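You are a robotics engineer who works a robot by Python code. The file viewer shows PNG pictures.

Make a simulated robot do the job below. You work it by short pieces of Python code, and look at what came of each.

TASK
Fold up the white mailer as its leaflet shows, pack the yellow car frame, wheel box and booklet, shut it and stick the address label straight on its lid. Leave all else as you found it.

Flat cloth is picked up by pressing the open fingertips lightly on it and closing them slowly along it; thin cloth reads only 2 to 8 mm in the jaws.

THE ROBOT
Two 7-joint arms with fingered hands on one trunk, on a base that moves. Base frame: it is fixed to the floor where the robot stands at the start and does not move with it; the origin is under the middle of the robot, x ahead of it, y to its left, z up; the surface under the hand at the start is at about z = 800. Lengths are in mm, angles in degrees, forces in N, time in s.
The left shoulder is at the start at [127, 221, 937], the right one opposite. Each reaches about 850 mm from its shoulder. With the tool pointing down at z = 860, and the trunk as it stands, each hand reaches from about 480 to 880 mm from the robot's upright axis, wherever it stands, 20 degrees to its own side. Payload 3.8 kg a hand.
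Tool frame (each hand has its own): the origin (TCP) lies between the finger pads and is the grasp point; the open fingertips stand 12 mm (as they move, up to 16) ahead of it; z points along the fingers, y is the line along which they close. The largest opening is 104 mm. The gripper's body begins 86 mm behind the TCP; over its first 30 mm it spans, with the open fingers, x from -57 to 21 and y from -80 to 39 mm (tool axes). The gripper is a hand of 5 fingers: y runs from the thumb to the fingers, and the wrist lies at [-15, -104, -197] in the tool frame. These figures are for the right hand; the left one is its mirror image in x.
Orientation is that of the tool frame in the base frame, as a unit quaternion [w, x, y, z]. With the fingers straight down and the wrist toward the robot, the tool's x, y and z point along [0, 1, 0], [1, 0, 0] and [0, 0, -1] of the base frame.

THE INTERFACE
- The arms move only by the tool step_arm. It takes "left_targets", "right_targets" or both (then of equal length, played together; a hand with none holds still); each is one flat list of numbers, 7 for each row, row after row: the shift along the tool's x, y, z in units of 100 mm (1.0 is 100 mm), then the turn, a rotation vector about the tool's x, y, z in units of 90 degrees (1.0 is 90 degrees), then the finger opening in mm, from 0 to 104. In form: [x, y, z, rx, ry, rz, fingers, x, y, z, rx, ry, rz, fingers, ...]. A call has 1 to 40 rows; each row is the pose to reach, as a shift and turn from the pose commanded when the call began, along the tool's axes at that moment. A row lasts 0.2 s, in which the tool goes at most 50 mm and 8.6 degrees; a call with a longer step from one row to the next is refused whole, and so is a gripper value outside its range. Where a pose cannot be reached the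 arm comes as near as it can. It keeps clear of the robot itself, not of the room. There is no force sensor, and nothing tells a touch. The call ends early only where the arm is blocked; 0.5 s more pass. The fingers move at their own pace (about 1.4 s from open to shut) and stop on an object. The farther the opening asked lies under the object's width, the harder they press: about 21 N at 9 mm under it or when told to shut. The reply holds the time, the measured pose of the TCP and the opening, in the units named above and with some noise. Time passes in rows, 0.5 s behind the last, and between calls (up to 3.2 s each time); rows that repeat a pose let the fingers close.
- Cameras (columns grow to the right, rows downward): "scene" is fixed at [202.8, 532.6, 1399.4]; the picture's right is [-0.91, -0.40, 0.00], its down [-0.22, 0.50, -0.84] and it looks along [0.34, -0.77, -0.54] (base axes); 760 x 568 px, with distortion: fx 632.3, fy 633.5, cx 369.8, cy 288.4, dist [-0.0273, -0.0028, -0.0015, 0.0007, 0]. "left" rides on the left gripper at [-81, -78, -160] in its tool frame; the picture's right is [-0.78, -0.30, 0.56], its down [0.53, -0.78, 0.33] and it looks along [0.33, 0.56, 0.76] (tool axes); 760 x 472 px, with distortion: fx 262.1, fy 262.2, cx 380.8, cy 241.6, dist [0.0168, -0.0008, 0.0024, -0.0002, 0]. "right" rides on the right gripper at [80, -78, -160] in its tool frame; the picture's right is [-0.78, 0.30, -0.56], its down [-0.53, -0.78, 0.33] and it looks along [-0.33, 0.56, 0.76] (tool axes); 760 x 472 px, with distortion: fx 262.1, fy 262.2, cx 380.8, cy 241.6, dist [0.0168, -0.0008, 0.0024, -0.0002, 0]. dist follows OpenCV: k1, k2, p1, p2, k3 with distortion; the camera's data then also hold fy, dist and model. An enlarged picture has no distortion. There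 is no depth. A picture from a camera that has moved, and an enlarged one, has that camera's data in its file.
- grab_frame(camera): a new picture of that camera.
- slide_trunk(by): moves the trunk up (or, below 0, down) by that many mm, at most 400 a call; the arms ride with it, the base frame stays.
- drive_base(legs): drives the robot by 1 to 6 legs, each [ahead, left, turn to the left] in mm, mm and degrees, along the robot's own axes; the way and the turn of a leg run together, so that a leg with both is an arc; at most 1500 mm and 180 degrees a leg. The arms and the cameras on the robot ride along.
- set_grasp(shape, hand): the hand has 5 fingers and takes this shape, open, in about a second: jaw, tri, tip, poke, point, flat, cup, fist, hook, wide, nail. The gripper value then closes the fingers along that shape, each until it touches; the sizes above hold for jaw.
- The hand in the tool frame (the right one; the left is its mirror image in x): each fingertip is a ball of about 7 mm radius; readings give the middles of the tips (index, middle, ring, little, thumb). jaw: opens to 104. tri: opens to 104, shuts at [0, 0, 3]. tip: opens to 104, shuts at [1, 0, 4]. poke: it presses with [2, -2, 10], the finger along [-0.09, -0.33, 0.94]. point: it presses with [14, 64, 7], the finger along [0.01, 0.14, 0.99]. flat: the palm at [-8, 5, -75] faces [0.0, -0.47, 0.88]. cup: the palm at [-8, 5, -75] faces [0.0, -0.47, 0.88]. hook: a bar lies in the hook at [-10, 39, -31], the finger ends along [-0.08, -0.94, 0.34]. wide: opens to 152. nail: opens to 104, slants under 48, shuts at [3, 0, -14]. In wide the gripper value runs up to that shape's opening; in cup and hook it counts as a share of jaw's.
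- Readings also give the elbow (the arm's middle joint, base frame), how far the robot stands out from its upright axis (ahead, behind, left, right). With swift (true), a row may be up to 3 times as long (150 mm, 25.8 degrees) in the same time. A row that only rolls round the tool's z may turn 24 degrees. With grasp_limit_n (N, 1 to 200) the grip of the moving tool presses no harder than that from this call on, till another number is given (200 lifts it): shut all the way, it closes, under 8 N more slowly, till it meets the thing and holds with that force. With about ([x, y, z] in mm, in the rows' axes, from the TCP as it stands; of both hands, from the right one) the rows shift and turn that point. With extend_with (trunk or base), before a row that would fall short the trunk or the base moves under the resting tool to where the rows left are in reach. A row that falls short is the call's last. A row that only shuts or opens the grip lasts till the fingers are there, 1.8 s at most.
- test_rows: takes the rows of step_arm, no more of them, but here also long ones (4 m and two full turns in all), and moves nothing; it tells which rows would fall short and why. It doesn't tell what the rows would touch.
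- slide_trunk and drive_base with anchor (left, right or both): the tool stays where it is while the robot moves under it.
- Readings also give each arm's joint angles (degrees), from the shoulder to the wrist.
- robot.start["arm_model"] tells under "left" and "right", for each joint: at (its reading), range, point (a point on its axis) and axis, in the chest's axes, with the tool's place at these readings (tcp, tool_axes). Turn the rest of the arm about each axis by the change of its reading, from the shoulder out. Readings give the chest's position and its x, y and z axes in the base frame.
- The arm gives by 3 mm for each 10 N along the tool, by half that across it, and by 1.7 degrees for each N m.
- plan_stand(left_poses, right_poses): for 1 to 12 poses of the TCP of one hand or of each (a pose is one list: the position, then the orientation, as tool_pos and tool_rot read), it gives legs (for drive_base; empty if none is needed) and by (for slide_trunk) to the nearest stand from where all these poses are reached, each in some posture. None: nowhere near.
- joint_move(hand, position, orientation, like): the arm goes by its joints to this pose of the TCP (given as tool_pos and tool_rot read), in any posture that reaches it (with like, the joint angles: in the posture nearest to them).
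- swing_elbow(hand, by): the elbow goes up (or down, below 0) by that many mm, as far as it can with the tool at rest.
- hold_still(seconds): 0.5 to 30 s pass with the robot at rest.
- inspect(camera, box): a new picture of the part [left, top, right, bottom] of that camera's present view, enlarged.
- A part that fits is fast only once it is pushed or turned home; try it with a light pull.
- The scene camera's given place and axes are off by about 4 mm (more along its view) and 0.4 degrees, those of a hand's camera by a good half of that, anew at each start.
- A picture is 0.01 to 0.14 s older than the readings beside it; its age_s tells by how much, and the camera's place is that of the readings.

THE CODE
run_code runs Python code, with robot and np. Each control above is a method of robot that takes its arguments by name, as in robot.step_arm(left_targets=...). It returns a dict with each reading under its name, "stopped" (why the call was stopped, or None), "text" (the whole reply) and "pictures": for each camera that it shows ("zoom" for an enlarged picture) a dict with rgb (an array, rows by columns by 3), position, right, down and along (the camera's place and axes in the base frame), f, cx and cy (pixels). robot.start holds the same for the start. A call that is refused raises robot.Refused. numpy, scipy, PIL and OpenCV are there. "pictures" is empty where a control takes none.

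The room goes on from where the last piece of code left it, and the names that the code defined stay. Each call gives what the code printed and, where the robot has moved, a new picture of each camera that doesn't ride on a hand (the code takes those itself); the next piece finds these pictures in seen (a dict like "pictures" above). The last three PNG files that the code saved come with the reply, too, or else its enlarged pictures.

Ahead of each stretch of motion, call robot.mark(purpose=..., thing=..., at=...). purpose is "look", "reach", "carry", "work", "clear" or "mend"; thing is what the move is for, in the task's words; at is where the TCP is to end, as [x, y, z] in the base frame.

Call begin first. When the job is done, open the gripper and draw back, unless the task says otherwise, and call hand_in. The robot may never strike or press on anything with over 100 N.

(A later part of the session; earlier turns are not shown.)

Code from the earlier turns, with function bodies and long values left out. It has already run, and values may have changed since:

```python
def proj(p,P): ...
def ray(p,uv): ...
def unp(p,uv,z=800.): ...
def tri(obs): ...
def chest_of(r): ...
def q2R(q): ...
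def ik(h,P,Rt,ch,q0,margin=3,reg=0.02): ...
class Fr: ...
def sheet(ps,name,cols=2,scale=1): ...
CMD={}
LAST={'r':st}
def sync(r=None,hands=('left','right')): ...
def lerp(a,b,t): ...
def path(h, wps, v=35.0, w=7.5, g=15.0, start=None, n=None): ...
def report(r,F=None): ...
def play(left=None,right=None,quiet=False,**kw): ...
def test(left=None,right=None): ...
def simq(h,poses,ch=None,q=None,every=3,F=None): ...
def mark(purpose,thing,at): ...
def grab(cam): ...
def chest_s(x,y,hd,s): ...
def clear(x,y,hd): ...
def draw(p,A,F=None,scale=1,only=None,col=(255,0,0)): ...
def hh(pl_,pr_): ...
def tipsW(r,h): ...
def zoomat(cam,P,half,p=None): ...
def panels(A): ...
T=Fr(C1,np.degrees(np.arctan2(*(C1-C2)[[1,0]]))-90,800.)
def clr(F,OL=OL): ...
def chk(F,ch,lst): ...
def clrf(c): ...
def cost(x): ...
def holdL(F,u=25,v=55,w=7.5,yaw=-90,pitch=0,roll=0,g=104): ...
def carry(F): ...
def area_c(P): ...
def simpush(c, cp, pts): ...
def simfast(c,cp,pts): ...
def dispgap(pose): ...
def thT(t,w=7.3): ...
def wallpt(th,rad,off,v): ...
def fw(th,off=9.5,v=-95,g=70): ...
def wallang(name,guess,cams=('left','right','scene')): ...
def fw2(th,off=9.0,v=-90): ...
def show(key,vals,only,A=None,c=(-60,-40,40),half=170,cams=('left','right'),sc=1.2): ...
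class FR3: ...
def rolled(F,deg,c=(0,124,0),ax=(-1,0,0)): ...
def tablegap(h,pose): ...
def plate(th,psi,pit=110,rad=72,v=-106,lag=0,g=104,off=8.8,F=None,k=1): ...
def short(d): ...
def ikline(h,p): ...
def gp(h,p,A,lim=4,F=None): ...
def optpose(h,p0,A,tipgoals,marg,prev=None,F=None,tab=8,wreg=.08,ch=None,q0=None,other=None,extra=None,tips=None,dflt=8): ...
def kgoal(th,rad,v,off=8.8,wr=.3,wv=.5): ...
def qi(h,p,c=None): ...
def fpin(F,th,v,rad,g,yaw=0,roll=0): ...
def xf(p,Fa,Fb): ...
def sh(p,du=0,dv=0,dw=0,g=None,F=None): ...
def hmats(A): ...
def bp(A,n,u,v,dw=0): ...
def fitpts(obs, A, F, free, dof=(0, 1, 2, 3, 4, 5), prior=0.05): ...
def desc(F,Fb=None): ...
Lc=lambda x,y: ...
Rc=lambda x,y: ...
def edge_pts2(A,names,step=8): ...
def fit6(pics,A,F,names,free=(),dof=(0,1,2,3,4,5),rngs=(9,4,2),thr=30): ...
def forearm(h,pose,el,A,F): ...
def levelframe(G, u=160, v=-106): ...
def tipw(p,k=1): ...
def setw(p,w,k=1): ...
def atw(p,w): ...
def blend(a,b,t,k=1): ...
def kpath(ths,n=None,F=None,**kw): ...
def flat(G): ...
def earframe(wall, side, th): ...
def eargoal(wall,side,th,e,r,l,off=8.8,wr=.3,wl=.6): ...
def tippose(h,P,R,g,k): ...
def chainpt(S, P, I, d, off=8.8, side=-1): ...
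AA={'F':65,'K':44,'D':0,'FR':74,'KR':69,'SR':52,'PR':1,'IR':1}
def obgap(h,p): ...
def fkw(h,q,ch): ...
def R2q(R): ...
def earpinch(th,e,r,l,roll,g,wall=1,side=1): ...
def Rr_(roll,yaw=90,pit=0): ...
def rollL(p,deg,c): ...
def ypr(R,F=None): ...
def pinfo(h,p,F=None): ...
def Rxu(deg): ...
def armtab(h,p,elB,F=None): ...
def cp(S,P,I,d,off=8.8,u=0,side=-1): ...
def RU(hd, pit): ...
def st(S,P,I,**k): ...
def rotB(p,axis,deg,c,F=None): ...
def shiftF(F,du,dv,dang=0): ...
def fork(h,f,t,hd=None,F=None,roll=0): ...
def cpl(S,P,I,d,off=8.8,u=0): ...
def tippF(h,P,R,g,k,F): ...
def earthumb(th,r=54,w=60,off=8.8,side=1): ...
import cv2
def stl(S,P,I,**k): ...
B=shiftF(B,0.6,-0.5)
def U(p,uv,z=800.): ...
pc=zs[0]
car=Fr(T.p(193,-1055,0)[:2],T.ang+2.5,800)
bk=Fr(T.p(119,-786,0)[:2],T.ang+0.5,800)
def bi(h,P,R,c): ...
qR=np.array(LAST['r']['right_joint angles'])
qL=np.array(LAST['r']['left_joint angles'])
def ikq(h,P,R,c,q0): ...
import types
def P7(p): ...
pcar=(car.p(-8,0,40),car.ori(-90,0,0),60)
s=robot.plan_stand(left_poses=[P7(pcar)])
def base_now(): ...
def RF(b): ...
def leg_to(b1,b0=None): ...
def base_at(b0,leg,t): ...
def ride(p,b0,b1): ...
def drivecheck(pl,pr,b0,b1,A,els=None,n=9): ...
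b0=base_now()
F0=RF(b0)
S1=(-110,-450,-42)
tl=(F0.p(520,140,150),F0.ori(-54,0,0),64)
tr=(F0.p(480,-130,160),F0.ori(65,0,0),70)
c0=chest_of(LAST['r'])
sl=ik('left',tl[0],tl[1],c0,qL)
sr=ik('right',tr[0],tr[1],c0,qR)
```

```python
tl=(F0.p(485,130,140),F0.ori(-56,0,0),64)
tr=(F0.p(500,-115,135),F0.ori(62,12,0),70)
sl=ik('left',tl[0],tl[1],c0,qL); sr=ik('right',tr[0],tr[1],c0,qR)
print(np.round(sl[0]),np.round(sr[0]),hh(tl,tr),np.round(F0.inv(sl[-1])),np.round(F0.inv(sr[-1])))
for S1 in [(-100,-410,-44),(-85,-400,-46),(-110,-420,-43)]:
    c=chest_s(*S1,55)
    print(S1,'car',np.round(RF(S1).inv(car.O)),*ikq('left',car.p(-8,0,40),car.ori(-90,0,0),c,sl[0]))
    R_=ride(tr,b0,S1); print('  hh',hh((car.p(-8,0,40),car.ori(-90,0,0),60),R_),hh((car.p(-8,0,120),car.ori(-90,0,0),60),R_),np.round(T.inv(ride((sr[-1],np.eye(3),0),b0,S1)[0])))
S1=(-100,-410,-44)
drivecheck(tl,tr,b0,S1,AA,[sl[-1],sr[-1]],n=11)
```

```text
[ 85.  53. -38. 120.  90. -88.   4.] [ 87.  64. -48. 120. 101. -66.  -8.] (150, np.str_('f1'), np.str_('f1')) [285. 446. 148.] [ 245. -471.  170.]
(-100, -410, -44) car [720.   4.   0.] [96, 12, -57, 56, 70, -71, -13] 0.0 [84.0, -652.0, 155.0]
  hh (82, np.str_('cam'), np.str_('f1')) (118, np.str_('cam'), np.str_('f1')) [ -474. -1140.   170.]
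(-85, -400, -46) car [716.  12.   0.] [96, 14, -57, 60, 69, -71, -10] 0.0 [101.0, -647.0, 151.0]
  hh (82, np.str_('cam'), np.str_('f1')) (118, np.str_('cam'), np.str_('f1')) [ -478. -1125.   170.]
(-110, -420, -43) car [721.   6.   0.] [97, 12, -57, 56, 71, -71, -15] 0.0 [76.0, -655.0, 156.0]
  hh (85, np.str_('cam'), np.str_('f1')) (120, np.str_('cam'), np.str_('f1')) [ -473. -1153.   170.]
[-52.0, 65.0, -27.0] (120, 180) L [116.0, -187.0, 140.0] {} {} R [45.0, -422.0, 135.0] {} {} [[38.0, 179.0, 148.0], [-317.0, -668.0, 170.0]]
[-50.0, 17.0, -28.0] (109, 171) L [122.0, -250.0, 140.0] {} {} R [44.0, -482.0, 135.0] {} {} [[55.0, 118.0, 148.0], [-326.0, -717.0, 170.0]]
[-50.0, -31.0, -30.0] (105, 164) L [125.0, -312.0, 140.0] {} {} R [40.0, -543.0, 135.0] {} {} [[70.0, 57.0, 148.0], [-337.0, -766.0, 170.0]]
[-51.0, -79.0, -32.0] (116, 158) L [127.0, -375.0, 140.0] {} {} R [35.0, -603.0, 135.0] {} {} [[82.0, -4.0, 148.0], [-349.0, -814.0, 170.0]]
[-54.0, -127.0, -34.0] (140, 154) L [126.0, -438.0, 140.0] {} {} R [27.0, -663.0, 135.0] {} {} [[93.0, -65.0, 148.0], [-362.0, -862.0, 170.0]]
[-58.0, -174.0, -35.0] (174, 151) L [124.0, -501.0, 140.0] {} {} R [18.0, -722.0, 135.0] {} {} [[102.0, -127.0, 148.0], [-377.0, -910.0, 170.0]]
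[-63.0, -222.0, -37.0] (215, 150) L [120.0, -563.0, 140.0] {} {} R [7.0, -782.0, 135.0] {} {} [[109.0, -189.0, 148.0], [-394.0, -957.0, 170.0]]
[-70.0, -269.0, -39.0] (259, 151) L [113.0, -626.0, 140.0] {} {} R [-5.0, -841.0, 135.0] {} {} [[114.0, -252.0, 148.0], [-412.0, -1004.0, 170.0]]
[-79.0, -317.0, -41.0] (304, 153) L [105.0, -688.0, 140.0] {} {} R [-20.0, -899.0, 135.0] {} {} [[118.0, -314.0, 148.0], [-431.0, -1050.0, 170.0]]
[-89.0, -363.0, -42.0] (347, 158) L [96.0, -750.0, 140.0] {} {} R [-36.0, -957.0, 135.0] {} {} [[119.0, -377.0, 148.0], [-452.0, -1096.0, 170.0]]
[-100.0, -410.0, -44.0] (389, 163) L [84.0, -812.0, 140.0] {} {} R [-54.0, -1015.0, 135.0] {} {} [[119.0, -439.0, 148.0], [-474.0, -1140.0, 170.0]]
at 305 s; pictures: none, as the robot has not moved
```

```python
tl=(F0.p(490,130,185),F0.ori(-55,0,0),64)
tr=(F0.p(505,-110,135),F0.ori(62,10,0),70)
pl=CMD['left']; pr=CMD['right']
PL=path('left',[sh(pl,0,0,45,g=38),sh(pl,-8,0,85,g=44),tl],v=32,w=7)
PR=path('right',[sh(pr,0,0,20),sh(pr,-6,-3,105,g=62),tr],n=len(PL))
print(len(PL))
for a,b in zip(PL,PR): print(gp('left',a,AA,8),gp('right',b,AA,8),hh(a,b)[0])
print(test(left=PL,right=PR)[:22])
```

```text
8
{} {} 41
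{} {} 41
{} {} 39
{} {} 53
{} {} 76
{} {} 99
{} {} 124
{} {} 149
every row is in reach
left fingertips at the last pose, as now bent (base frame): [[442.0, -63.0, 982.0], [459.0, -60.0, 981.0], [475.0, -58.0, 985.0], [493.0, -73.0, 998.0], [441.0, -13.0, 982.0]]
right fingertips at the last pose, as now bent (base frame): [[375.0, -233.0, 938.0], [385.0, -247.0, 938.0], [395.0, -261.0, 942.0], [404.0, -273.0, 954.0], [321.0, -279.0, 926.0]]
every row is in reach
at 305 s; pictures: scene
```

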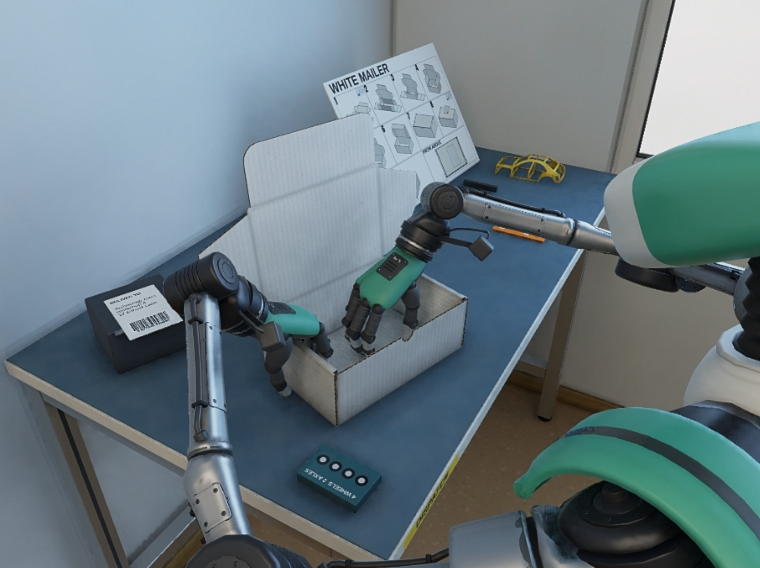

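```python
mark('clear','mailer tray',tl[0])
r=play(left=PL,right=PR)
els=[np.array(r['left_elbow']),np.array(r['right_elbow'])]
print(np.round([F0.inv(e) for e in els]))
S1=(-85,-395,-46.5)
drivecheck(tl,tr,b0,S1,AA,els,n=9)
A=dict(AA)
pics=[zoomat('scene',B.p(0,0,130),290),grab('right'),grab('left')]
G,An=fit6(pics,A,B,['F','WL','WR','T'],('F','K'),dof=(0,1,5),rngs=(10,5,2))
print(desc(G,B),{k:round(float(v),1) for k,v in An.items()})
sheet([pics[0],draw(pics[0],An,G),draw(pics[1],An,G),draw(pics[2],An,G)],'z.png',2)
```

```text
left uvw [-90.3  65.1 185.7] err [1.5 0.9 0.7] ang 0.4 open 62.2 q [94, 51, -41, 115, 94, -91, 6] elb [-267.  382.  176.]
right uvw [ -91.3 -176.8  136.5] err [-3.4 -0.5  1.5] ang 0.5 open 67.9 q [87, 61, -46, 120, 98, -70, -6] elb [-349. -516.  166.]
[[ 301.  439.  176.]
 [ 260. -461.  166.]]
[-52.0, 65.0, -27.0] (120, 180) L [121.0, -189.0, 185.0] {} {} R [52.0, -419.0, 135.0] {} {} [[51.0, 167.0, 176.0], [-300.0, -663.0, 166.0]]
[-47.0, 7.0, -29.0] (103, 166) L [129.0, -268.0, 185.0] {} {} R [50.0, -495.0, 135.0] {} {} [[75.0, 91.0, 176.0], [-312.0, -723.0, 166.0]]
[-45.0, -51.0, -32.0] (102, 155) L [134.0, -347.0, 185.0] {} {} R [45.0, -570.0, 135.0] {} {} [[95.0, 14.0, 176.0], [-326.0, -783.0, 166.0]]
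[-45.0, -109.0, -34.0] (124, 147) L [136.0, -426.0, 185.0] {} {} R [37.0, -645.0, 135.0] {} {} [[112.0, -64.0, 176.0], [-343.0, -841.0, 166.0]]
[-48.0, -167.0, -37.0] (164, 142) L [134.0, -505.0, 185.0] {} {} R [26.0, -720.0, 135.0] {} {} [[126.0, -143.0, 176.0], [-363.0, -899.0, 166.0]]
[-54.0, -224.0, -39.0] (214, 139) L [129.0, -584.0, 185.0] {} {} R [11.0, -794.0, 135.0] {} {} [[136.0, -222.0, 176.0], [-385.0, -956.0, 166.0]]
[-62.0, -282.0, -42.0] (268, 140) L [120.0, -663.0, 185.0] {} {} R [-6.0, -867.0, 135.0] {} {} [[143.0, -301.0, 176.0], [-409.0, -1012.0, 166.0]]
[-72.0, -339.0, -44.0] (319, 143) L [108.0, -741.0, 185.0] {} {} R [-27.0, -940.0, 135.0] {} {} [[147.0, -381.0, 176.0], [-436.0, -1067.0, 166.0]]
[-85.0, -395.0, -46.0] (367, 150) L [92.0, -818.0, 185.0] {} {} R [-52.0, -1011.0, 135.0] {} {} [[147.0, -460.0, 176.0], [-466.0, -1121.0, 166.0]]
fit6 n [81, 32, 48] med 0.31 [ 1.6 -1.   0.1  0.3  0.4] {'F': 86.3, 'K': 85.4}
origin [ 1.6 -1.   0. ] rot(u,v,w) [0.  0.  0.1]
None {'F': 86.3, 'K': 85.4, 'D': 0.0, 'FR': 90.0, 'KR': 90.0, 'SR': 90.0, 'PR': 90.0, 'IR': 90.0, 'FL': 90.0, 'KL': 90.0, 'SL': 90.0, 'PL': 90.0, 'IL': 90.0}
at 307 s; pictures: scene, z.png
```

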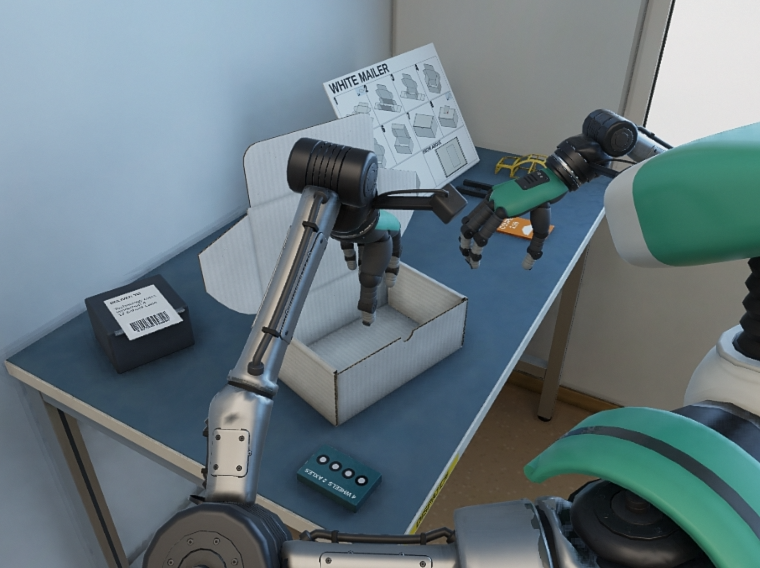

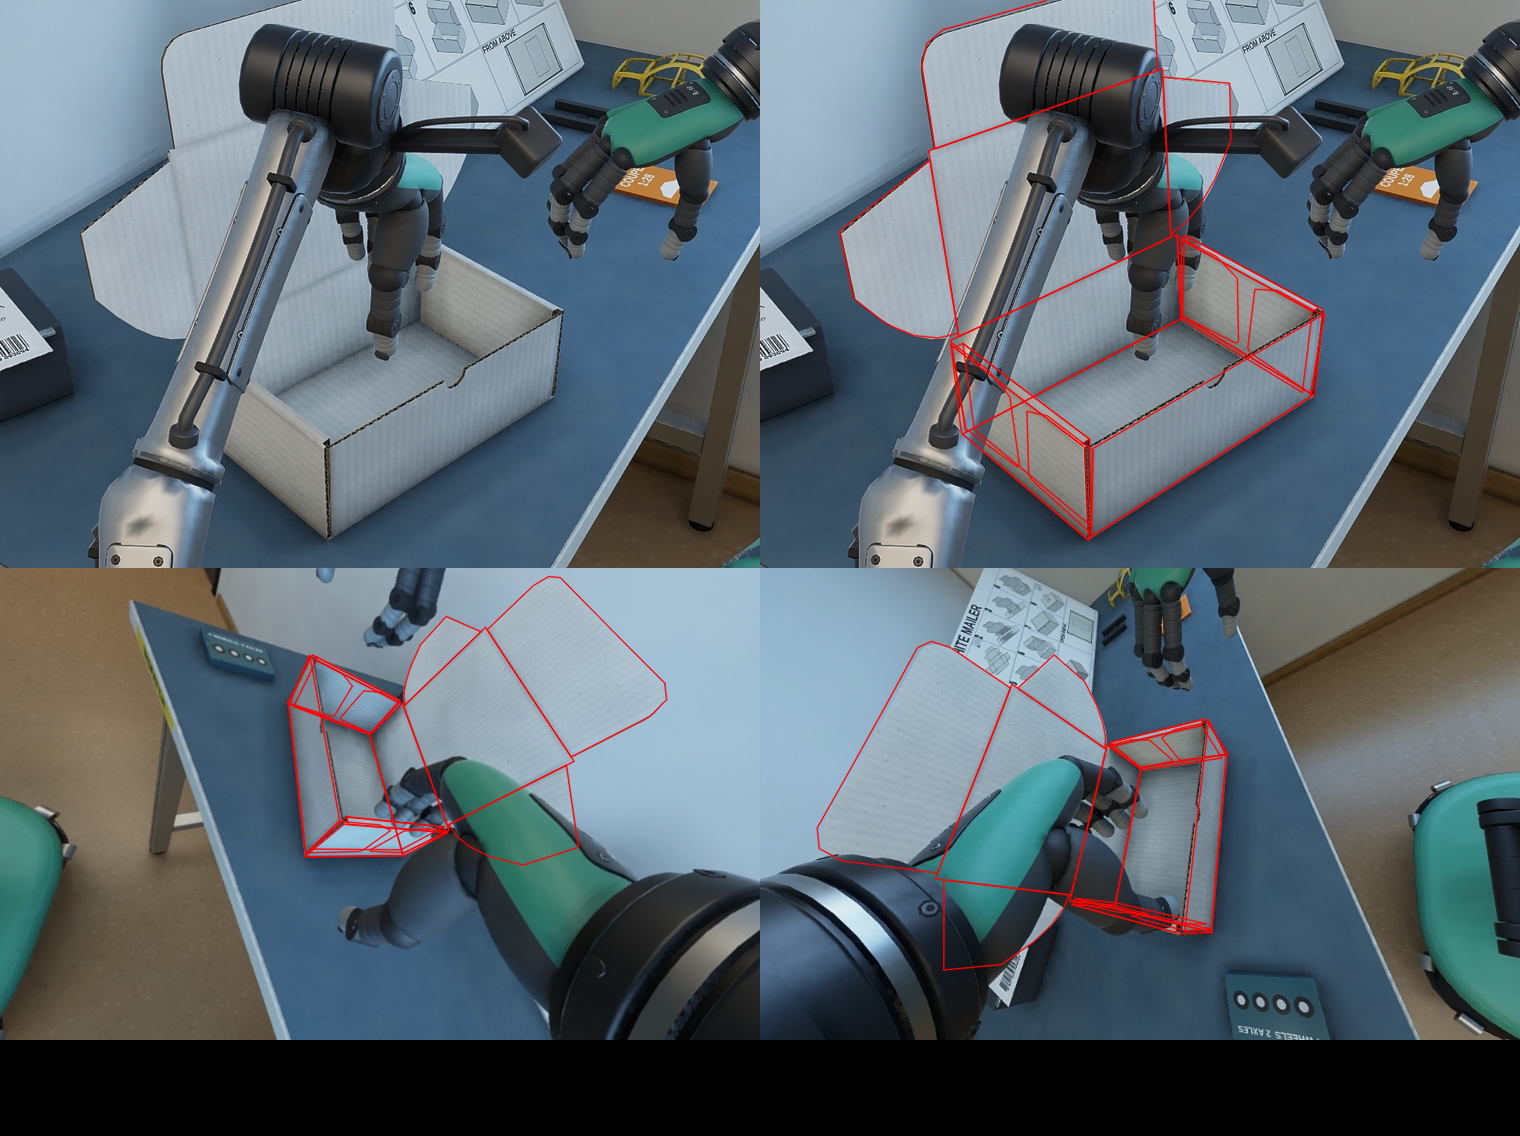

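```python
B=flat(G); AA.update(F=86.3,K=85.4)
def polypts(A,F,names=None,step=12):
    out=[]
    for k,P_ in panels(A).items():
        if names and k not in names: continue
        P_=np.array(P_); 
        for i in range(len(P_)):
            a,b=P_[i],P_[(i+1)%len(P_)]; n=max(2,int(np.linalg.norm(b-a)/step))
            out+=[F.p(*(a+(b-a)*t)) for t in np.linspace(0,1,n)]
    return np.array(out)
def wrist(h,p): return p[0]+p[1]@(np.array([-15,-104,-197])*(np.array([-1,1,1]) if h=='left' else 1))
def armgap(h,p,el,pts):
    w=wrist(h,p); best=1e9
    for t in np.linspace(0,1,15):
        c=el+(w-el)*t; rad=np.interp(t,[0,0.15,0.4,0.85,1],[75,60,38,38,55])
        best=min(best,np.linalg.norm(pts-c,axis=1).min()-rad)
    return round(best)
BP=polypts(AA,B)
def evalstand(S):
    leg=leg_to(S,b0); g=1e9
    for t in np.linspace(0,1,15):
        b=base_at(b0,leg,t); e=ride((els[0],np.eye(3),0),b0,b)[0]
        g=min(g,armgap('left',ride(tl,b0,b),e,BP))
    er=T.inv(ride((els[1],np.eye(3),0),b0,S)[0])[1]
    c=chest_s(*S,55); s=ik('left',car.p(-8,0,40),car.ori(-90,0,0),c,np.array(r['left_joint angles']))
    return g,round(er+1245-75),np.round(s[0]).astype(int).tolist(),round(s[1],1),hh((car.p(-8,0,40),car.ori(-90,0,0),60),ride(tr,b0,S))[0]
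for S in [(-85,-395,-46.5),(-110,-410,-44),(-125,-420,-44),(-110,-420,-47),(-120,-430,-48),(-105,-430,-50),(-130,-440,-46),(-110,-450,-52),(-100,-470,-56)]:
    print(S,evalstand(S))
```

```text
(-85, -395, -46.5) (5, 49, [97, 15, -60, 59, 72, -69, -10], np.float64(0.0), 77)
(-110, -410, -44) (11, 27, [98, 12, -60, 54, 74, -69, -15], np.float64(0.0), 83)
(-125, -420, -44) (11, 16, [98, 14, -59, 53, 74, -70, -17], np.float64(0.0), 99)
(-110, -420, -47) (11, 22, [96, 20, -59, 63, 73, -71, -11], np.float64(0.0), 111)
(-120, -430, -48) (11, 13, [95, 24, -57, 66, 73, -71, -12], np.float64(0.0), 133)
(-105, -430, -50) (5, 19, [93, 28, -57, 72, 72, -72, -8], np.float64(0.0), 138)
(-130, -440, -46) (11, -2, [95, 22, -58, 63, 74, -71, -14], np.float64(0.0), 128)
(-110, -450, -52) (5, 3, [90, 35, -55, 79, 73, -73, -6], np.float64(0.0), 170)
(-100, -470, -56) (-17, -4, [85, 46, -51, 91, 74, -73, -2], np.float64(0.0), 209)
at 307 s; pictures: none, as the robot has not moved
```

```python
S1=(-100,-402,-45)
mark('reach','yellow car frame',car.p(-8,0,40))
r=robot.slide_trunk(by=35); LAST['r']=r; sync(r)
els=[np.array(r['left_elbow']),np.array(r['right_elbow'])]; tl=CMD['left']; tr=CMD['right']
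print(np.round([F0.inv(e) for e in els]),evalstand(S1))
ev=evalstand(S1)
if ev[0]>=14 and ev[1]>=20:
    leg=leg_to(S1); print(leg)
    r=robot.drive_base(legs=[leg]); LAST['r']=r; sync(r)
    print(r['stopped'],base_now(),np.round(T.inv(r['left_elbow'])),np.round(T.inv(r['right_elbow'])))
    report(r,T)
    pl_=grab('left'); pr_=grab('right')
    sheet([pl_,pr_,zoomat('left',car.p(0,0,20),120),zoomat('right',bk.p(0,0,0),100)],'z.png',2)
```

```text
[[ 303.  413.  183.]
 [ 265. -431.  155.]] (18, 58, [94, 10, -51, 55, 64, -73, -15], np.float64(0.0), 77)
[234.89192244509957, -408.6116442147558, -18.400000000000002]
None [ -97.4 -399.9  -44.7] [ 114. -479.  187.] [ -439. -1114.   156.]
left uvw [  85.6 -813.4  220.5] err [0. 0. 0.] ang 0.0 open 63.1 q [83, 43, -32, 112, 86, -98, 4] elb [ 114. -479.  187.]
right uvw [  -52.5 -1010.6   170.8] err [0. 0. 0.] ang 0.0 open 68.0 q [71, 50, -31, 116, 89, -80, -8] elb [ -439. -1114.   156.]
at 311 s; pictures: scene, z.png
```

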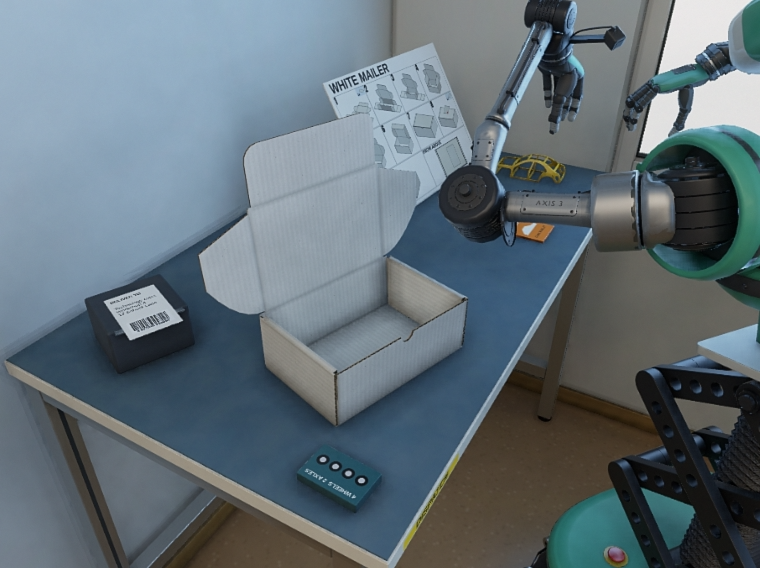

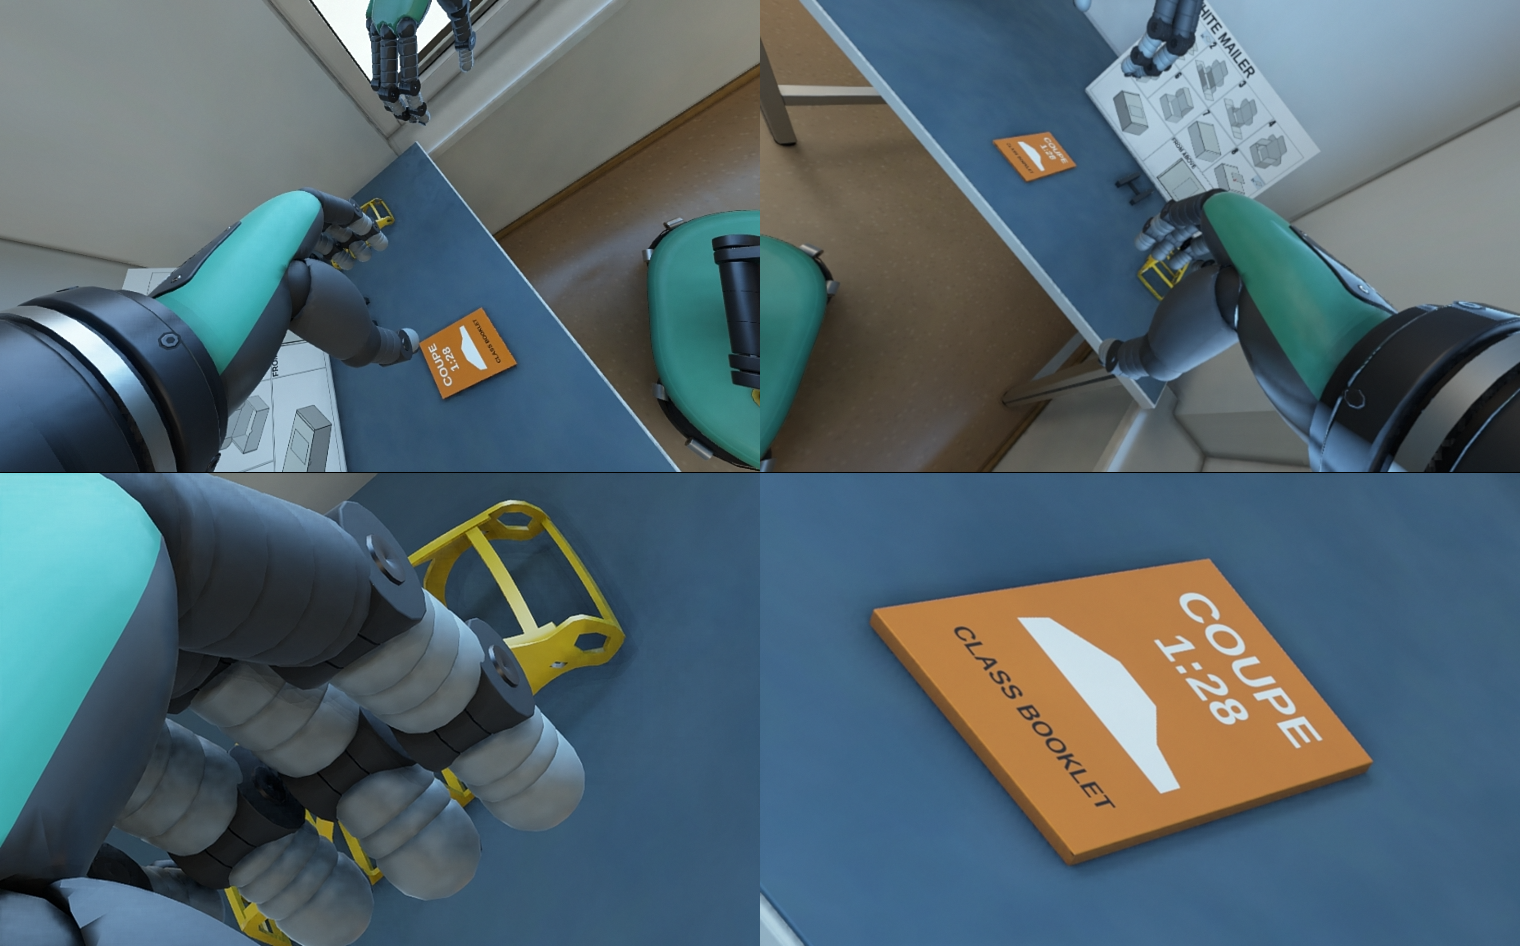

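```python
for pit in (0,6,12):
    for u in (30,36,42):
        p=(B.p(u,-28,3.2+39),B.ori(0,pit,0),46)
        print(pit,u,gp('left',p,AA,12))
pre=(car.p(-10,0,100),car.ori(-90,8,0),62)
mid=(car.p(-45,110,165),lerp(CMD['left'],pre,0.55)[1],62)
P=path('left',[mid,pre],v=34,w=7)
simq('left',P,every=3)
print([ (hh(p,CMD['right'])[0],obgap('left',p)) for p in P[::2]],test(left=P)[:22])
mark('reach','yellow car frame',car.p(-10,0,39))
r=play(left=P)
zc=[zoomat('left',car.p(0,0,20),110),zoomat('right',car.p(0,0,20),110),zoomat('scene',car.p(0,0,40),130),grab('left')]
sheet(zc,'z.png',2)
```

```text
0 30 {'f2-K': -5, 'f1-K': -9, 'f0-K': 3, 'f3-K': 3, 'f2-D': -1, 'f1-D': -4, 'f0-D': 6, 'f3-D': 3}
0 36 {'f2-K': -10, 'f1-K': -10, 'f0-K': -3, 'f3-K': -3, 'f2-D': -7, 'f1-D': -7, 'palm-D': 10, 'f0-D': 0, 'f3-D': -3}
0 42 {'f2-K': -8, 'f1-K': -9, 'f0-K': -9, 'f3-K': -9, 'f2-D': -10, 'f1-D': -9, 'palm-D': 4, 'f0-D': -5, 'f3-D': -9}
6 30 {'f2-K': 0, 'f1-K': -4, 'f0-K': 8, 'f3-K': 9, 'f2-D': 1, 'f1-D': -3, 'f0-D': 9, 'f3-D': 8}
6 36 {'f2-K': -6, 'f1-K': -10, 'f0-K': 2, 'f3-K': 3, 'f2-D': -5, 'f1-D': -6, 'f0-D': 3, 'f3-D': 2}
6 42 {'f2-K': -9, 'f1-K': -9, 'f0-K': -4, 'f3-K': -3, 'f2-D': -8, 'f1-D': -9, 'f0-D': -2, 'f3-D': -4}
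12 30 {'f2-K': 5, 'f1-K': 1, 'f2-D': 5, 'f1-D': 1}
12 36 {'f2-K': 0, 'f1-K': -5, 'f0-K': 7, 'f3-K': 9, 'f2-D': -1, 'f1-D': -5, 'f0-D': 7, 'f3-D': 8}
12 42 {'f2-K': -6, 'f1-K': -9, 'f0-K': 1, 'f3-K': 4, 'f2-D': -7, 'f1-D': -10, 'f0-D': 1, 'f3-D': 2}
0 [83, 40, -35, 108, 82, -95, 3] 0.0 0.0 [  -9. -225.  182.]
3 [84, 30, -41, 93, 73, -87, -3] 0.0 0.0 [  -0. -274.  175.]
6 [86, 20, -46, 75, 66, -76, -10] 0.0 0.0 [   0. -329.  173.]
8 [88, 11, -48, 58, 65, -68, -16] 0.0 0.0 [  -6. -374.  180.]
every row is in reach
left fingertips at the last pose, as now bent (base frame): [[402.0, -945.0, 902.0], [420.0, -946.0, 901.0], [436.0, -946.0, 905.0], [450.0, -949.0, 918.0], [413.0, -867.0, 891.0]]
[(133, {}), (114, {}), (121, {}), (110, {}), (85, {})] every row is in reach

left uvw [ 224.  -742.3  101.3] err [-3.5 -0.2  1.3] ang 0.1 open 61.7 q [87, 11, -46, 60, 64, -68, -15] elb [  -7. -377.  175.]
right uvw [ -11.7 -769.6  170.1] err [-1.1  0.8 -0.7] ang 0.1 open 68.0 q [71, 50, -31, 116, 89, -80, -8] elb [-348. -985.  156.]
at 314 s; pictures: scene, z.png
```

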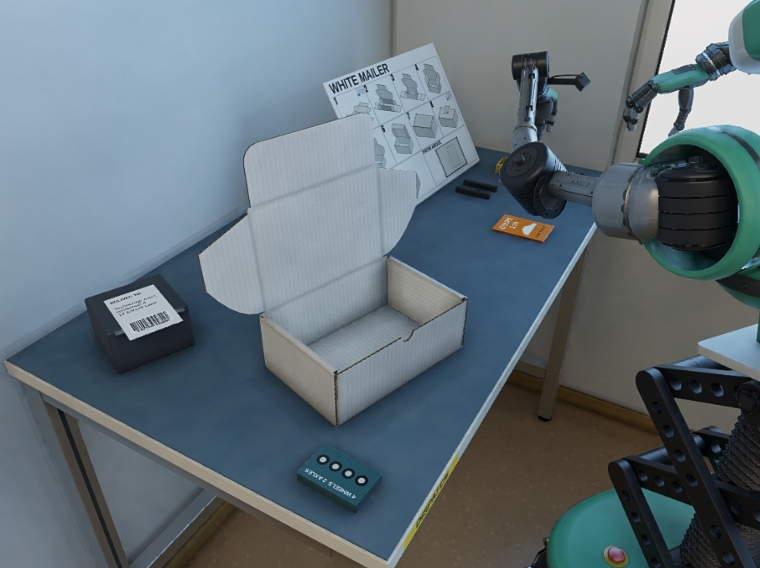

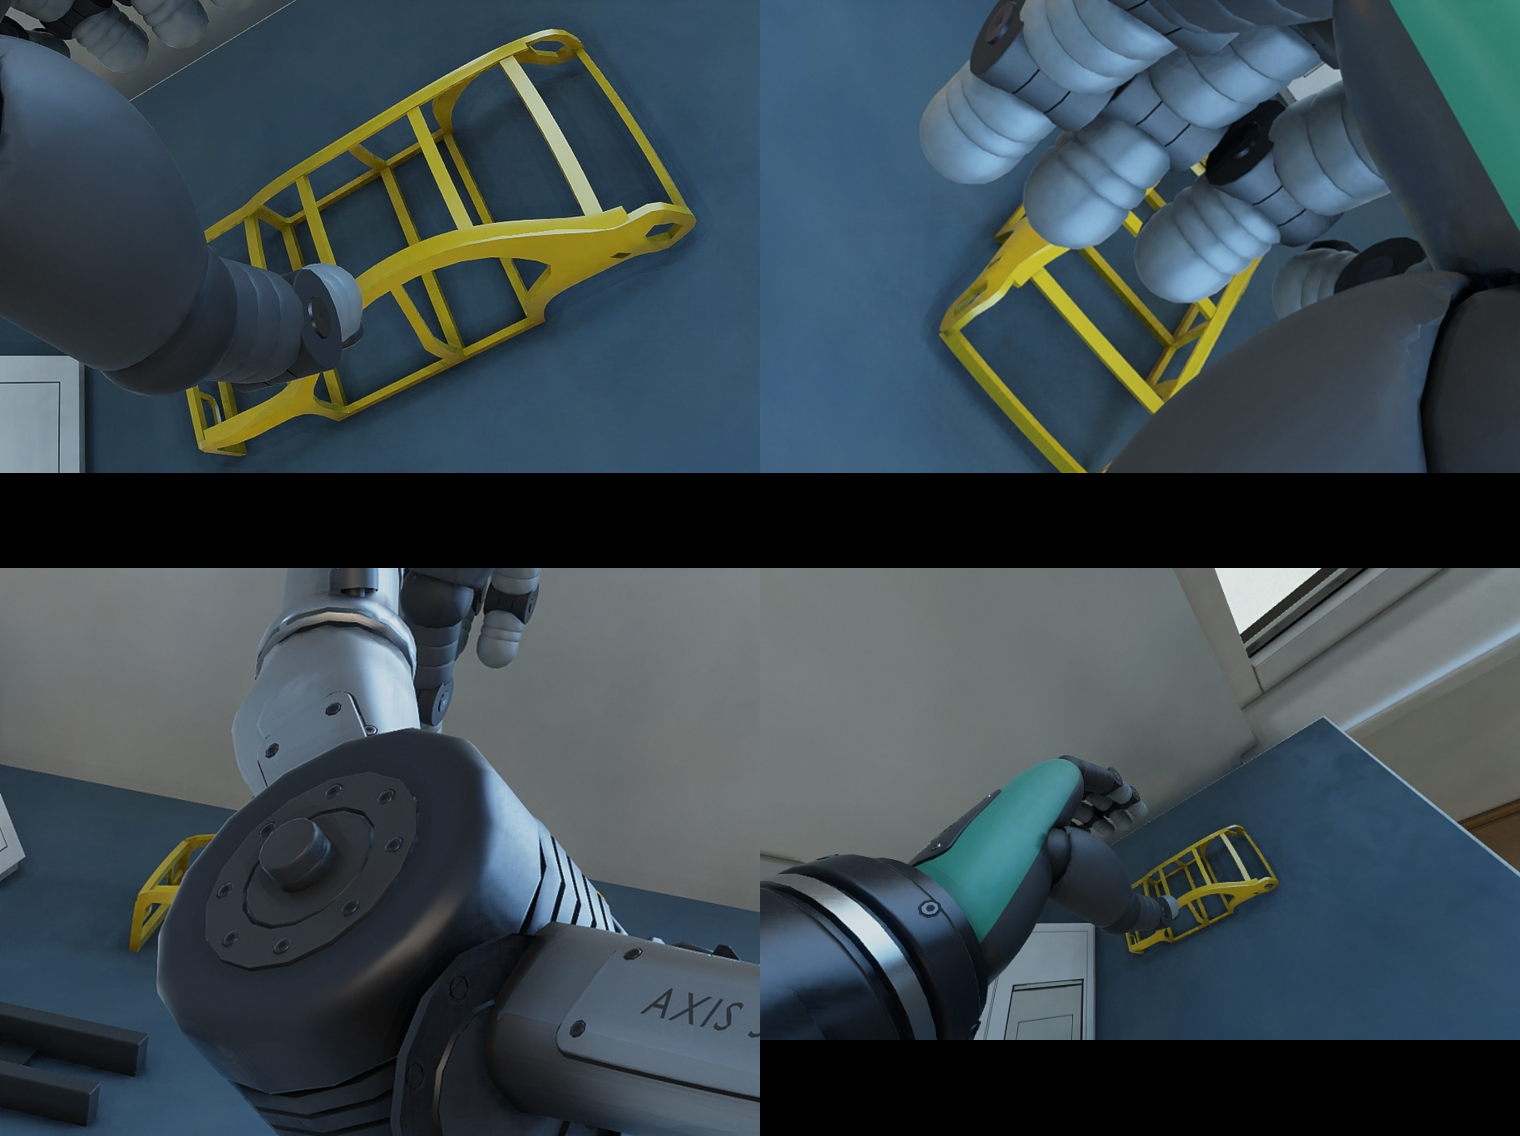

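```python
pl_=zc[0]
prs={'sill nr':((545,321),(461,412)),'sill nf':((340,420),(228,371)),'nose nb':((245,454),(108,345)),'rbar near':((466,227),(508,252)),'rbar far':((413,110),(533,211)),'fbar far':((302,178),(400,190)),'rear near':((693,218),(636,400)),'Bp base':((458,358),(374,398)),'nose nt':((200,448),(118,272))}
for k,(a,b) in prs.items():
    t_=tri([(pl_,a),(pc,b)])
    X=t_[0] if isinstance(t_,tuple) else t_
    print(k,np.round(car.inv(X),1),'| on table',np.round(car.inv(unp(pl_,a,800)),1), t_[1] if isinstance(t_,tuple) else '')
print([np.round(car.inv(unp(pl_,a,801)),1) for a in [(385,166),(450,135),(290,222)]])
for z in (840,843,846): print(z,[np.round(car.inv(unp(pl_,a,z)),1).tolist() for a in [(466,227),(413,110),(302,178),(430,240),(370,130)]])
for z in (808,812): print(z,[np.round(car.inv(unp(pl_,a,z)),1).tolist() for a in [(693,218),(580,45)]])
```

```text
sill nr [-28.9  32.4   1.7] | on table [-28.2  32.    0. ] [0.254171056448385, 0.2541710564483443]
sill nf [38.9 34.3  1.6] | on table [40.  33.9  0. ] [0.23951011627383462, 0.23951011627375182]
nose nb [75.2 32.   1.1] | on table [75.2 31.8  0. ] [0.5632368726121932, 0.5632368726120955]
rbar near [-32.   18.2  45.5] | on table [-18.   -0.6   0. ] [0.30204715450048913, 0.30204715450046815]
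rbar far [-30.4 -17.2  44.9] | on table [-16.8 -43.5   0. ] [0.03508726716298487, 0.03508726716300868]
fbar far [  7.9 -16.1  44.6] | on table [ 29.4 -41.9   0. ] [0.2962243123145745, 0.29622431231445834]
rear near [-75.8  28.   13. ] | on table [-74.6  23.9   0. ] [0.21722201888025505, 0.21722201888036596]
Bp base [-2.8 31.9  1. ] | on table [-1.2 31.5  0. ] [1.1208900389153995, 1.12089003891544]
nose nt [74.7 32.  23.9] | on table [91.8 24.7  0. ] [0.5471801617171752, 0.5471801617173142]
[array([ -1.1, -30.2,   1. ]), array([-25.1, -28.7,   1. ]), array([ 38., -29.,   1.])]
840 [[-30.0, 15.9, 40.0], [-29.0, -20.1, 40.0], [9.8, -18.7, 40.0], [-20.0, 14.8, 40.0], [-15.1, -21.3, 40.0]]
843 [[-30.9, 17.2, 43.0], [-29.9, -18.3, 43.0], [8.3, -17.0, 43.0], [-21.0, 16.0, 43.0], [-16.2, -19.6, 43.0]]
846 [[-31.8, 18.4, 46.0], [-30.8, -16.6, 46.0], [6.8, -15.2, 46.0], [-22.1, 17.3, 46.0], [-17.3, -17.8, 46.0]]
808 [[-75.2, 26.4, 8.0], [-73.4, -30.2, 8.0]]
812 [[-75.5, 27.7, 12.0], [-73.7, -28.0, 12.0]]
at 314 s; pictures: none, as the robot has not moved
```

```python
car=shiftF(car,0,1.0)
gpose=(car.p(-10,0.5,44),car.ori(-90,6,0),58)
print(pinfo('left',(gpose[0],gpose[1],39),car))
P=path('left',[gpose],v=20,w=5)
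r=play(left=P+[P[-1]],quiet=True); report(r,car)
gc=(gpose[0],gpose[1],0)
r=play(left=[gc],grasp_limit_n=8,quiet=True); report(r,car)
print(np.round([car.inv(t) for t in tipsW(r,'left')],1))
zc=[zoomat('left',car.p(0,0,30),110),zoomat('right',car.p(0,0,30),110)]
sheet(zc,'z.png',2)
```

```text
('P', [-10.0, 1.0, 44.0], 'head', -90, 'y', [0.0, -0.99, 0.1], 'z', [0.0, -0.1, -0.99], 'g', 39, 'thumb', [-10.0, 28.0, 39.0], 'idx', [-16.0, -26.0, 43.0], 'mid', [1.0, -26.0, 43.0])
left uvw [-10.8   0.8  44.5] err [-0.8  0.3  0.5] ang 0.0 open 57.6 q [83, 11, -48, 58, 62, -65, -18] elb [-110.  426.  154.]
right uvw [-244.1   55.2  170.2] err [-0.8  1.1 -0.6] ang 0.1 open 68.0 q [71, 50, -31, 116, 89, -80, -8] elb [-634.  -32.  156.]
left uvw [-10.4   1.3  43.6] err [-0.4  0.8 -0.4] ang 0.1 open 42.9 q [83, 11, -48, 58, 62, -65, -18] elb [-110.  426.  154.]
right uvw [-244.2   55.1  170. ] err [-0.9  1.  -0.8] ang 0.1 open 68.0 q [71, 50, -31, 116, 89, -80, -8] elb [-634.  -32.  156.]
[[-17.  -26.8  42.6]
 [  0.9 -28.2  43.4]
 [ 17.1 -23.8  45.7]
 [ 31.3 -23.5  58.7]
 [-11.4  29.9  37. ]]
at 316 s; pictures: scene, z.png
```

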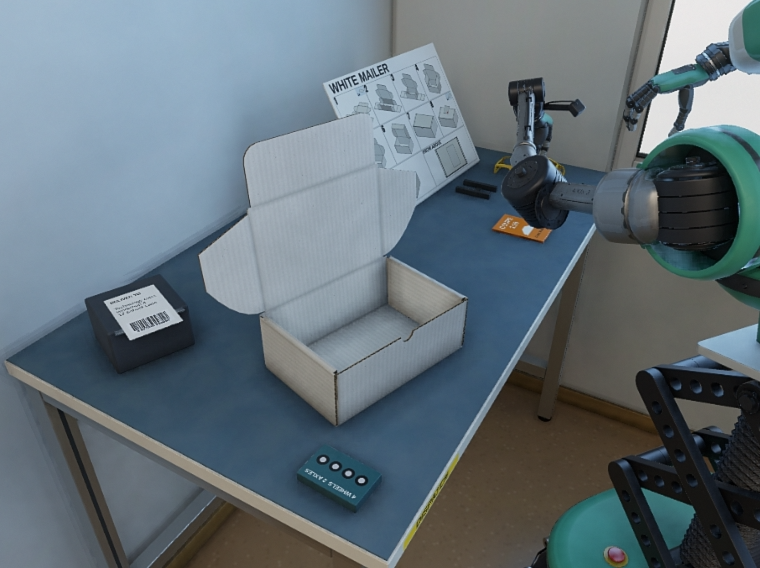

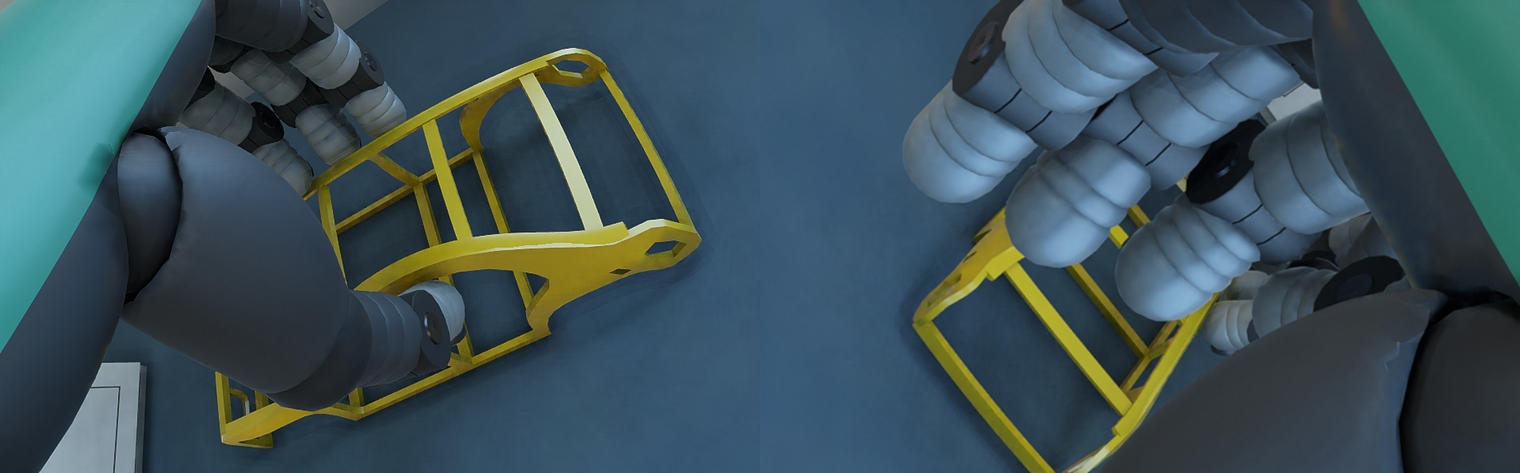

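```python
carpts=np.array([[u,v,w] for u,w in [(-76,8),(-76,22),(-30,0),(-30,45),(8,45),(38,0),(38,28),(76,0),(76,24)] for v in ((-32,32) if w<40 else (-20,20))],float)
r_=LAST['r']; Pm=np.array(r_['left_tool_pos']); Rm=q2R(r_['left_tool_rot'])
CART=np.array([Rm.T@(car.p(*c)-Pm) for c in carpts])
up=sh(gc,0,0,45,F=car)
mark('carry','yellow car frame',B.p(30,-28,47))
r=play(left=path('left',[up],v=12),quiet=True); report(r,car)
zc2=[zoomat('left',car.p(0,0,75),110),zoomat('right',car.p(0,0,75),110)]
sheet([zc[0]]+zc2,'z.png',2)
```

```text
left uvw [-10.6   0.1  89.8] err [-0.6 -0.4  0.8] ang 0.0 open 17.8 q [88, 11, -48, 58, 64, -69, -16] elb [-104.  421.  178.]
right uvw [-244.1   55.2  170. ] err [-0.8  1.1 -0.8] ang 0.1 open 68.0 q [71, 50, -31, 116, 89, -80, -8] elb [-634.  -32.  156.]
at 318 s; pictures: scene, z.png
```

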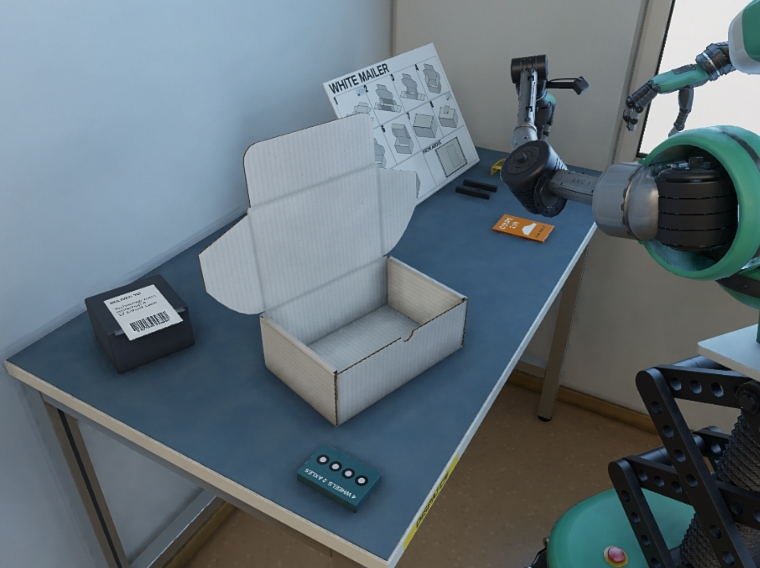

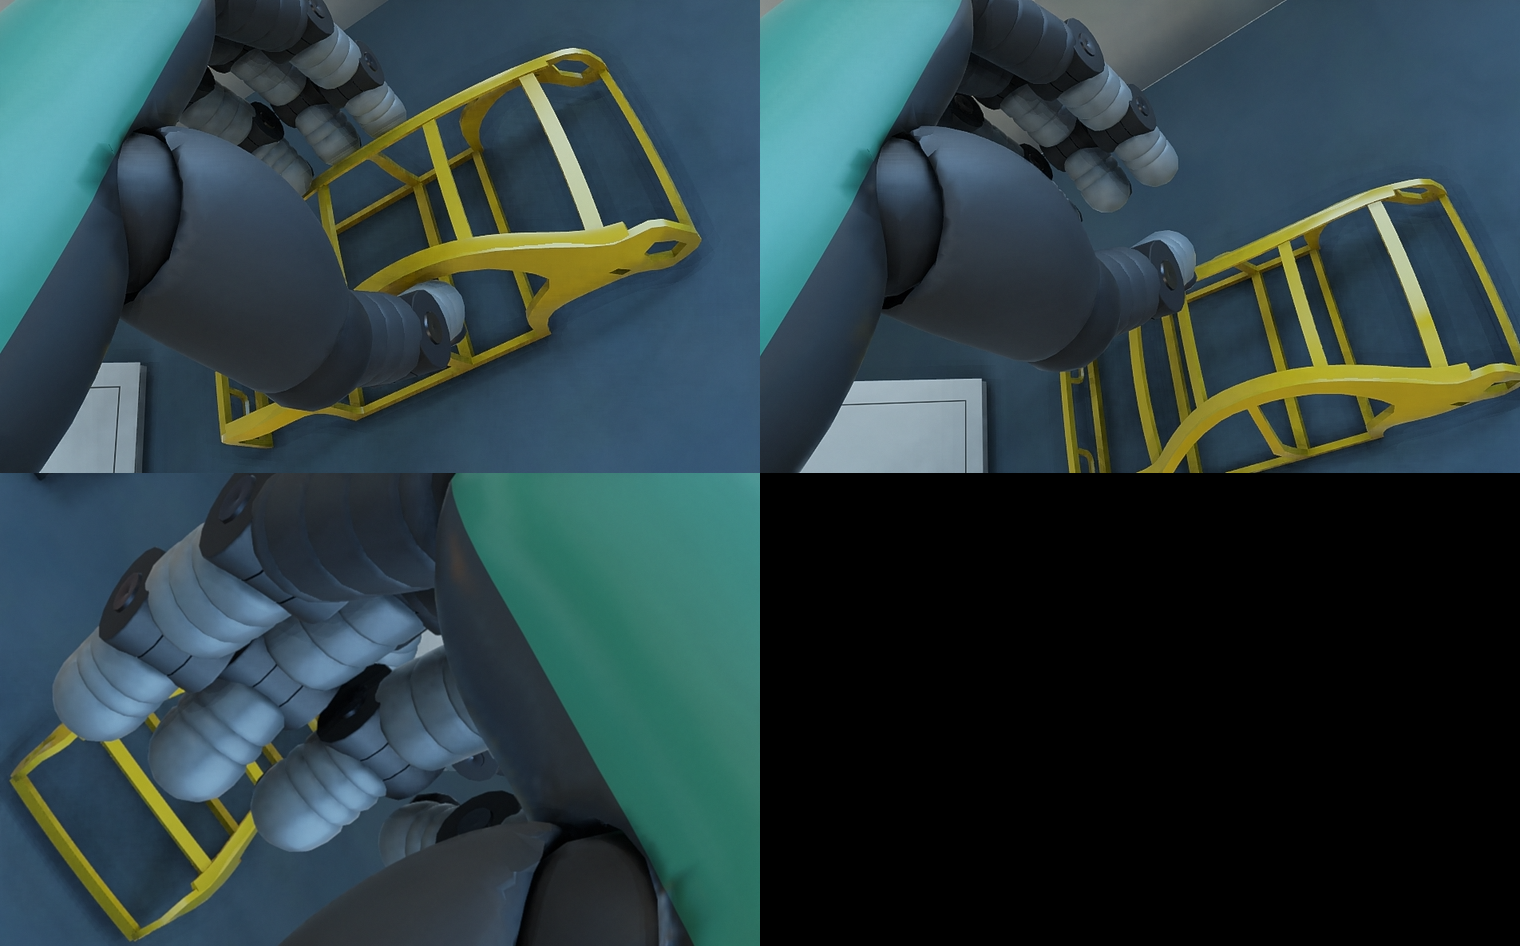

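```python
pl_=zoomat('left',car.p(0,0,20),110)
def carmodel(F):
    return {'sill nr':(-28.9,31.4,1.5),'sill nf':(38.9,33.3,1.5),'nose nb':(75.2,31,1),'rbar near':(-32,17.2,45.5),'rbar far':(-30.4,-18.2,45),'fbar far':(7.9,-17.1,44.6),'rear near':(-75.8,27,13),'Bp':(-2.8,31,1)}
im=pl_['rgb'].copy()
for k,c in carmodel(car).items():
    uv=np.array(proj(pl_,car.p(*c))).ravel(); cv2.circle(im,(int(uv[0]),int(uv[1])),4,(255,0,0),1)
sheet([dict(pl_,rgb=im),zoomat('left',car.p(-45,28,20),40)],'z.png',2)
```

```text
at 318 s; pictures: z.png
```

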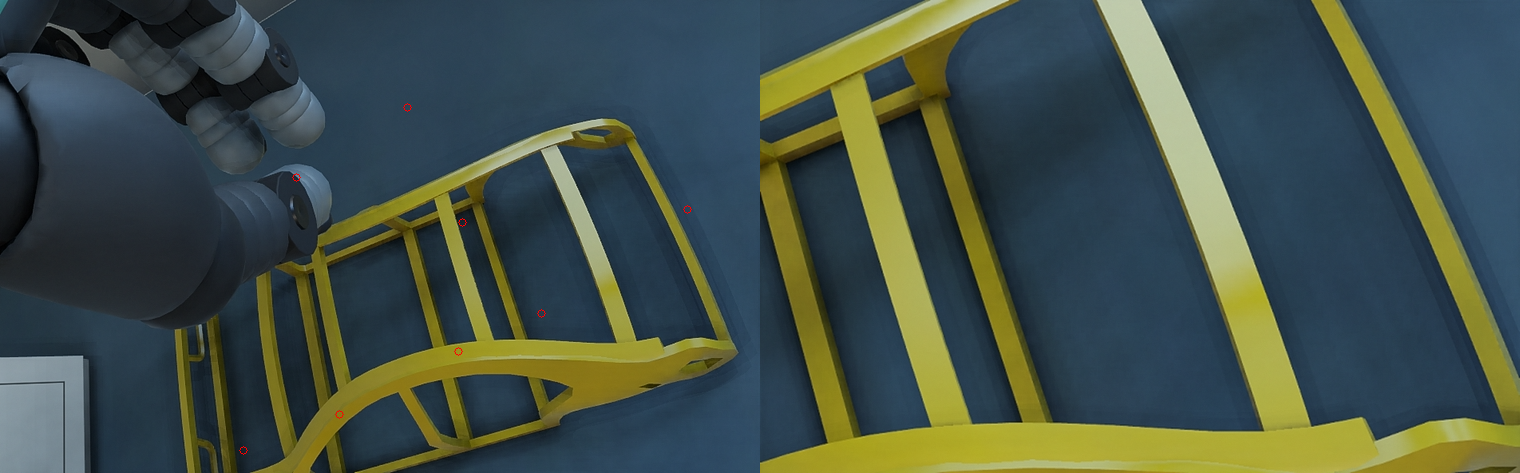

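```python
obs={'sill nr':(558,424),'Bp':(466,449),'rear near':(738,352),'rbar near':(486,340),'rbar far':(441,194)}
M=carmodel(car)
def fit2d(pic,obs,M,F):
    X=np.array([M[k][:2] for k in obs]); Y=np.array([F.inv(unp(pic,obs[k],800+M[k][2]))[:2] for k in obs])
    xm,ym=X.mean(0),Y.mean(0); H=(X-xm).T@(Y-ym); a=np.arctan2(H[0,1]-H[1,0],H[0,0]+H[1,1])
    Rz=np.array([[np.cos(a),-np.sin(a)],[np.sin(a),np.cos(a)]]); t=ym-Rz@xm
    print('shift',np.round(t,1),'ang',round(np.degrees(a),1),'res',np.round(Y-(X@Rz.T+t),1).tolist())
    return shiftF(F,t[0],t[1],np.degrees(a))
car2=fit2d(pl_,obs,M,car)
print(np.round(T.inv(car2.O)))
# side profile from the earlier scene picture, on the plane of the near side
for nm,uv in [('arch top',(525,358)),('panel mid',(545,335)),('door rear edge',(521,318)),('door rear low',(478,352)),('C pillar',(520,275)),('B knee',(384,325))]:
    o,d=ray(pc,uv) if isinstance(ray(pc,uv),tuple) else (np.array(pc['position']),ray(pc,uv))
    out=[]
    for lat in (31,27,23):
        a=car.inv(o); b=car.inv(o+np.ravel(d)*100)-a; t=(lat-a[1])/b[1]; out.append(np.round(a+b*t).tolist())
    print(nm,out)
```

```text
shift [ 3.2 22.4] ang -7.5 res [[0.3, -0.4], [0.6, 0.6], [-0.6, 0.1], [-0.0, 0.1], [-0.3, -0.4]]
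[  195. -1031.     0.]
arch top [[-44.0, 31.0, 21.0], [-44.0, 27.0, 19.0], [-43.0, 23.0, 18.0]]
panel mid [[-49.0, 31.0, 29.0], [-48.0, 27.0, 27.0], [-47.0, 23.0, 26.0]]
door rear edge [[-42.0, 31.0, 32.0], [-41.0, 27.0, 31.0], [-40.0, 23.0, 29.0]]
door rear low [[-31.0, 31.0, 20.0], [-30.0, 27.0, 19.0], [-30.0, 23.0, 17.0]]
C pillar [[-39.0, 31.0, 45.0], [-39.0, 27.0, 43.0], [-38.0, 23.0, 42.0]]
B knee [[-4.0, 31.0, 23.0], [-3.0, 27.0, 21.0], [-2.0, 23.0, 20.0]]
at 318 s; pictures: none, as the robot has not moved
```

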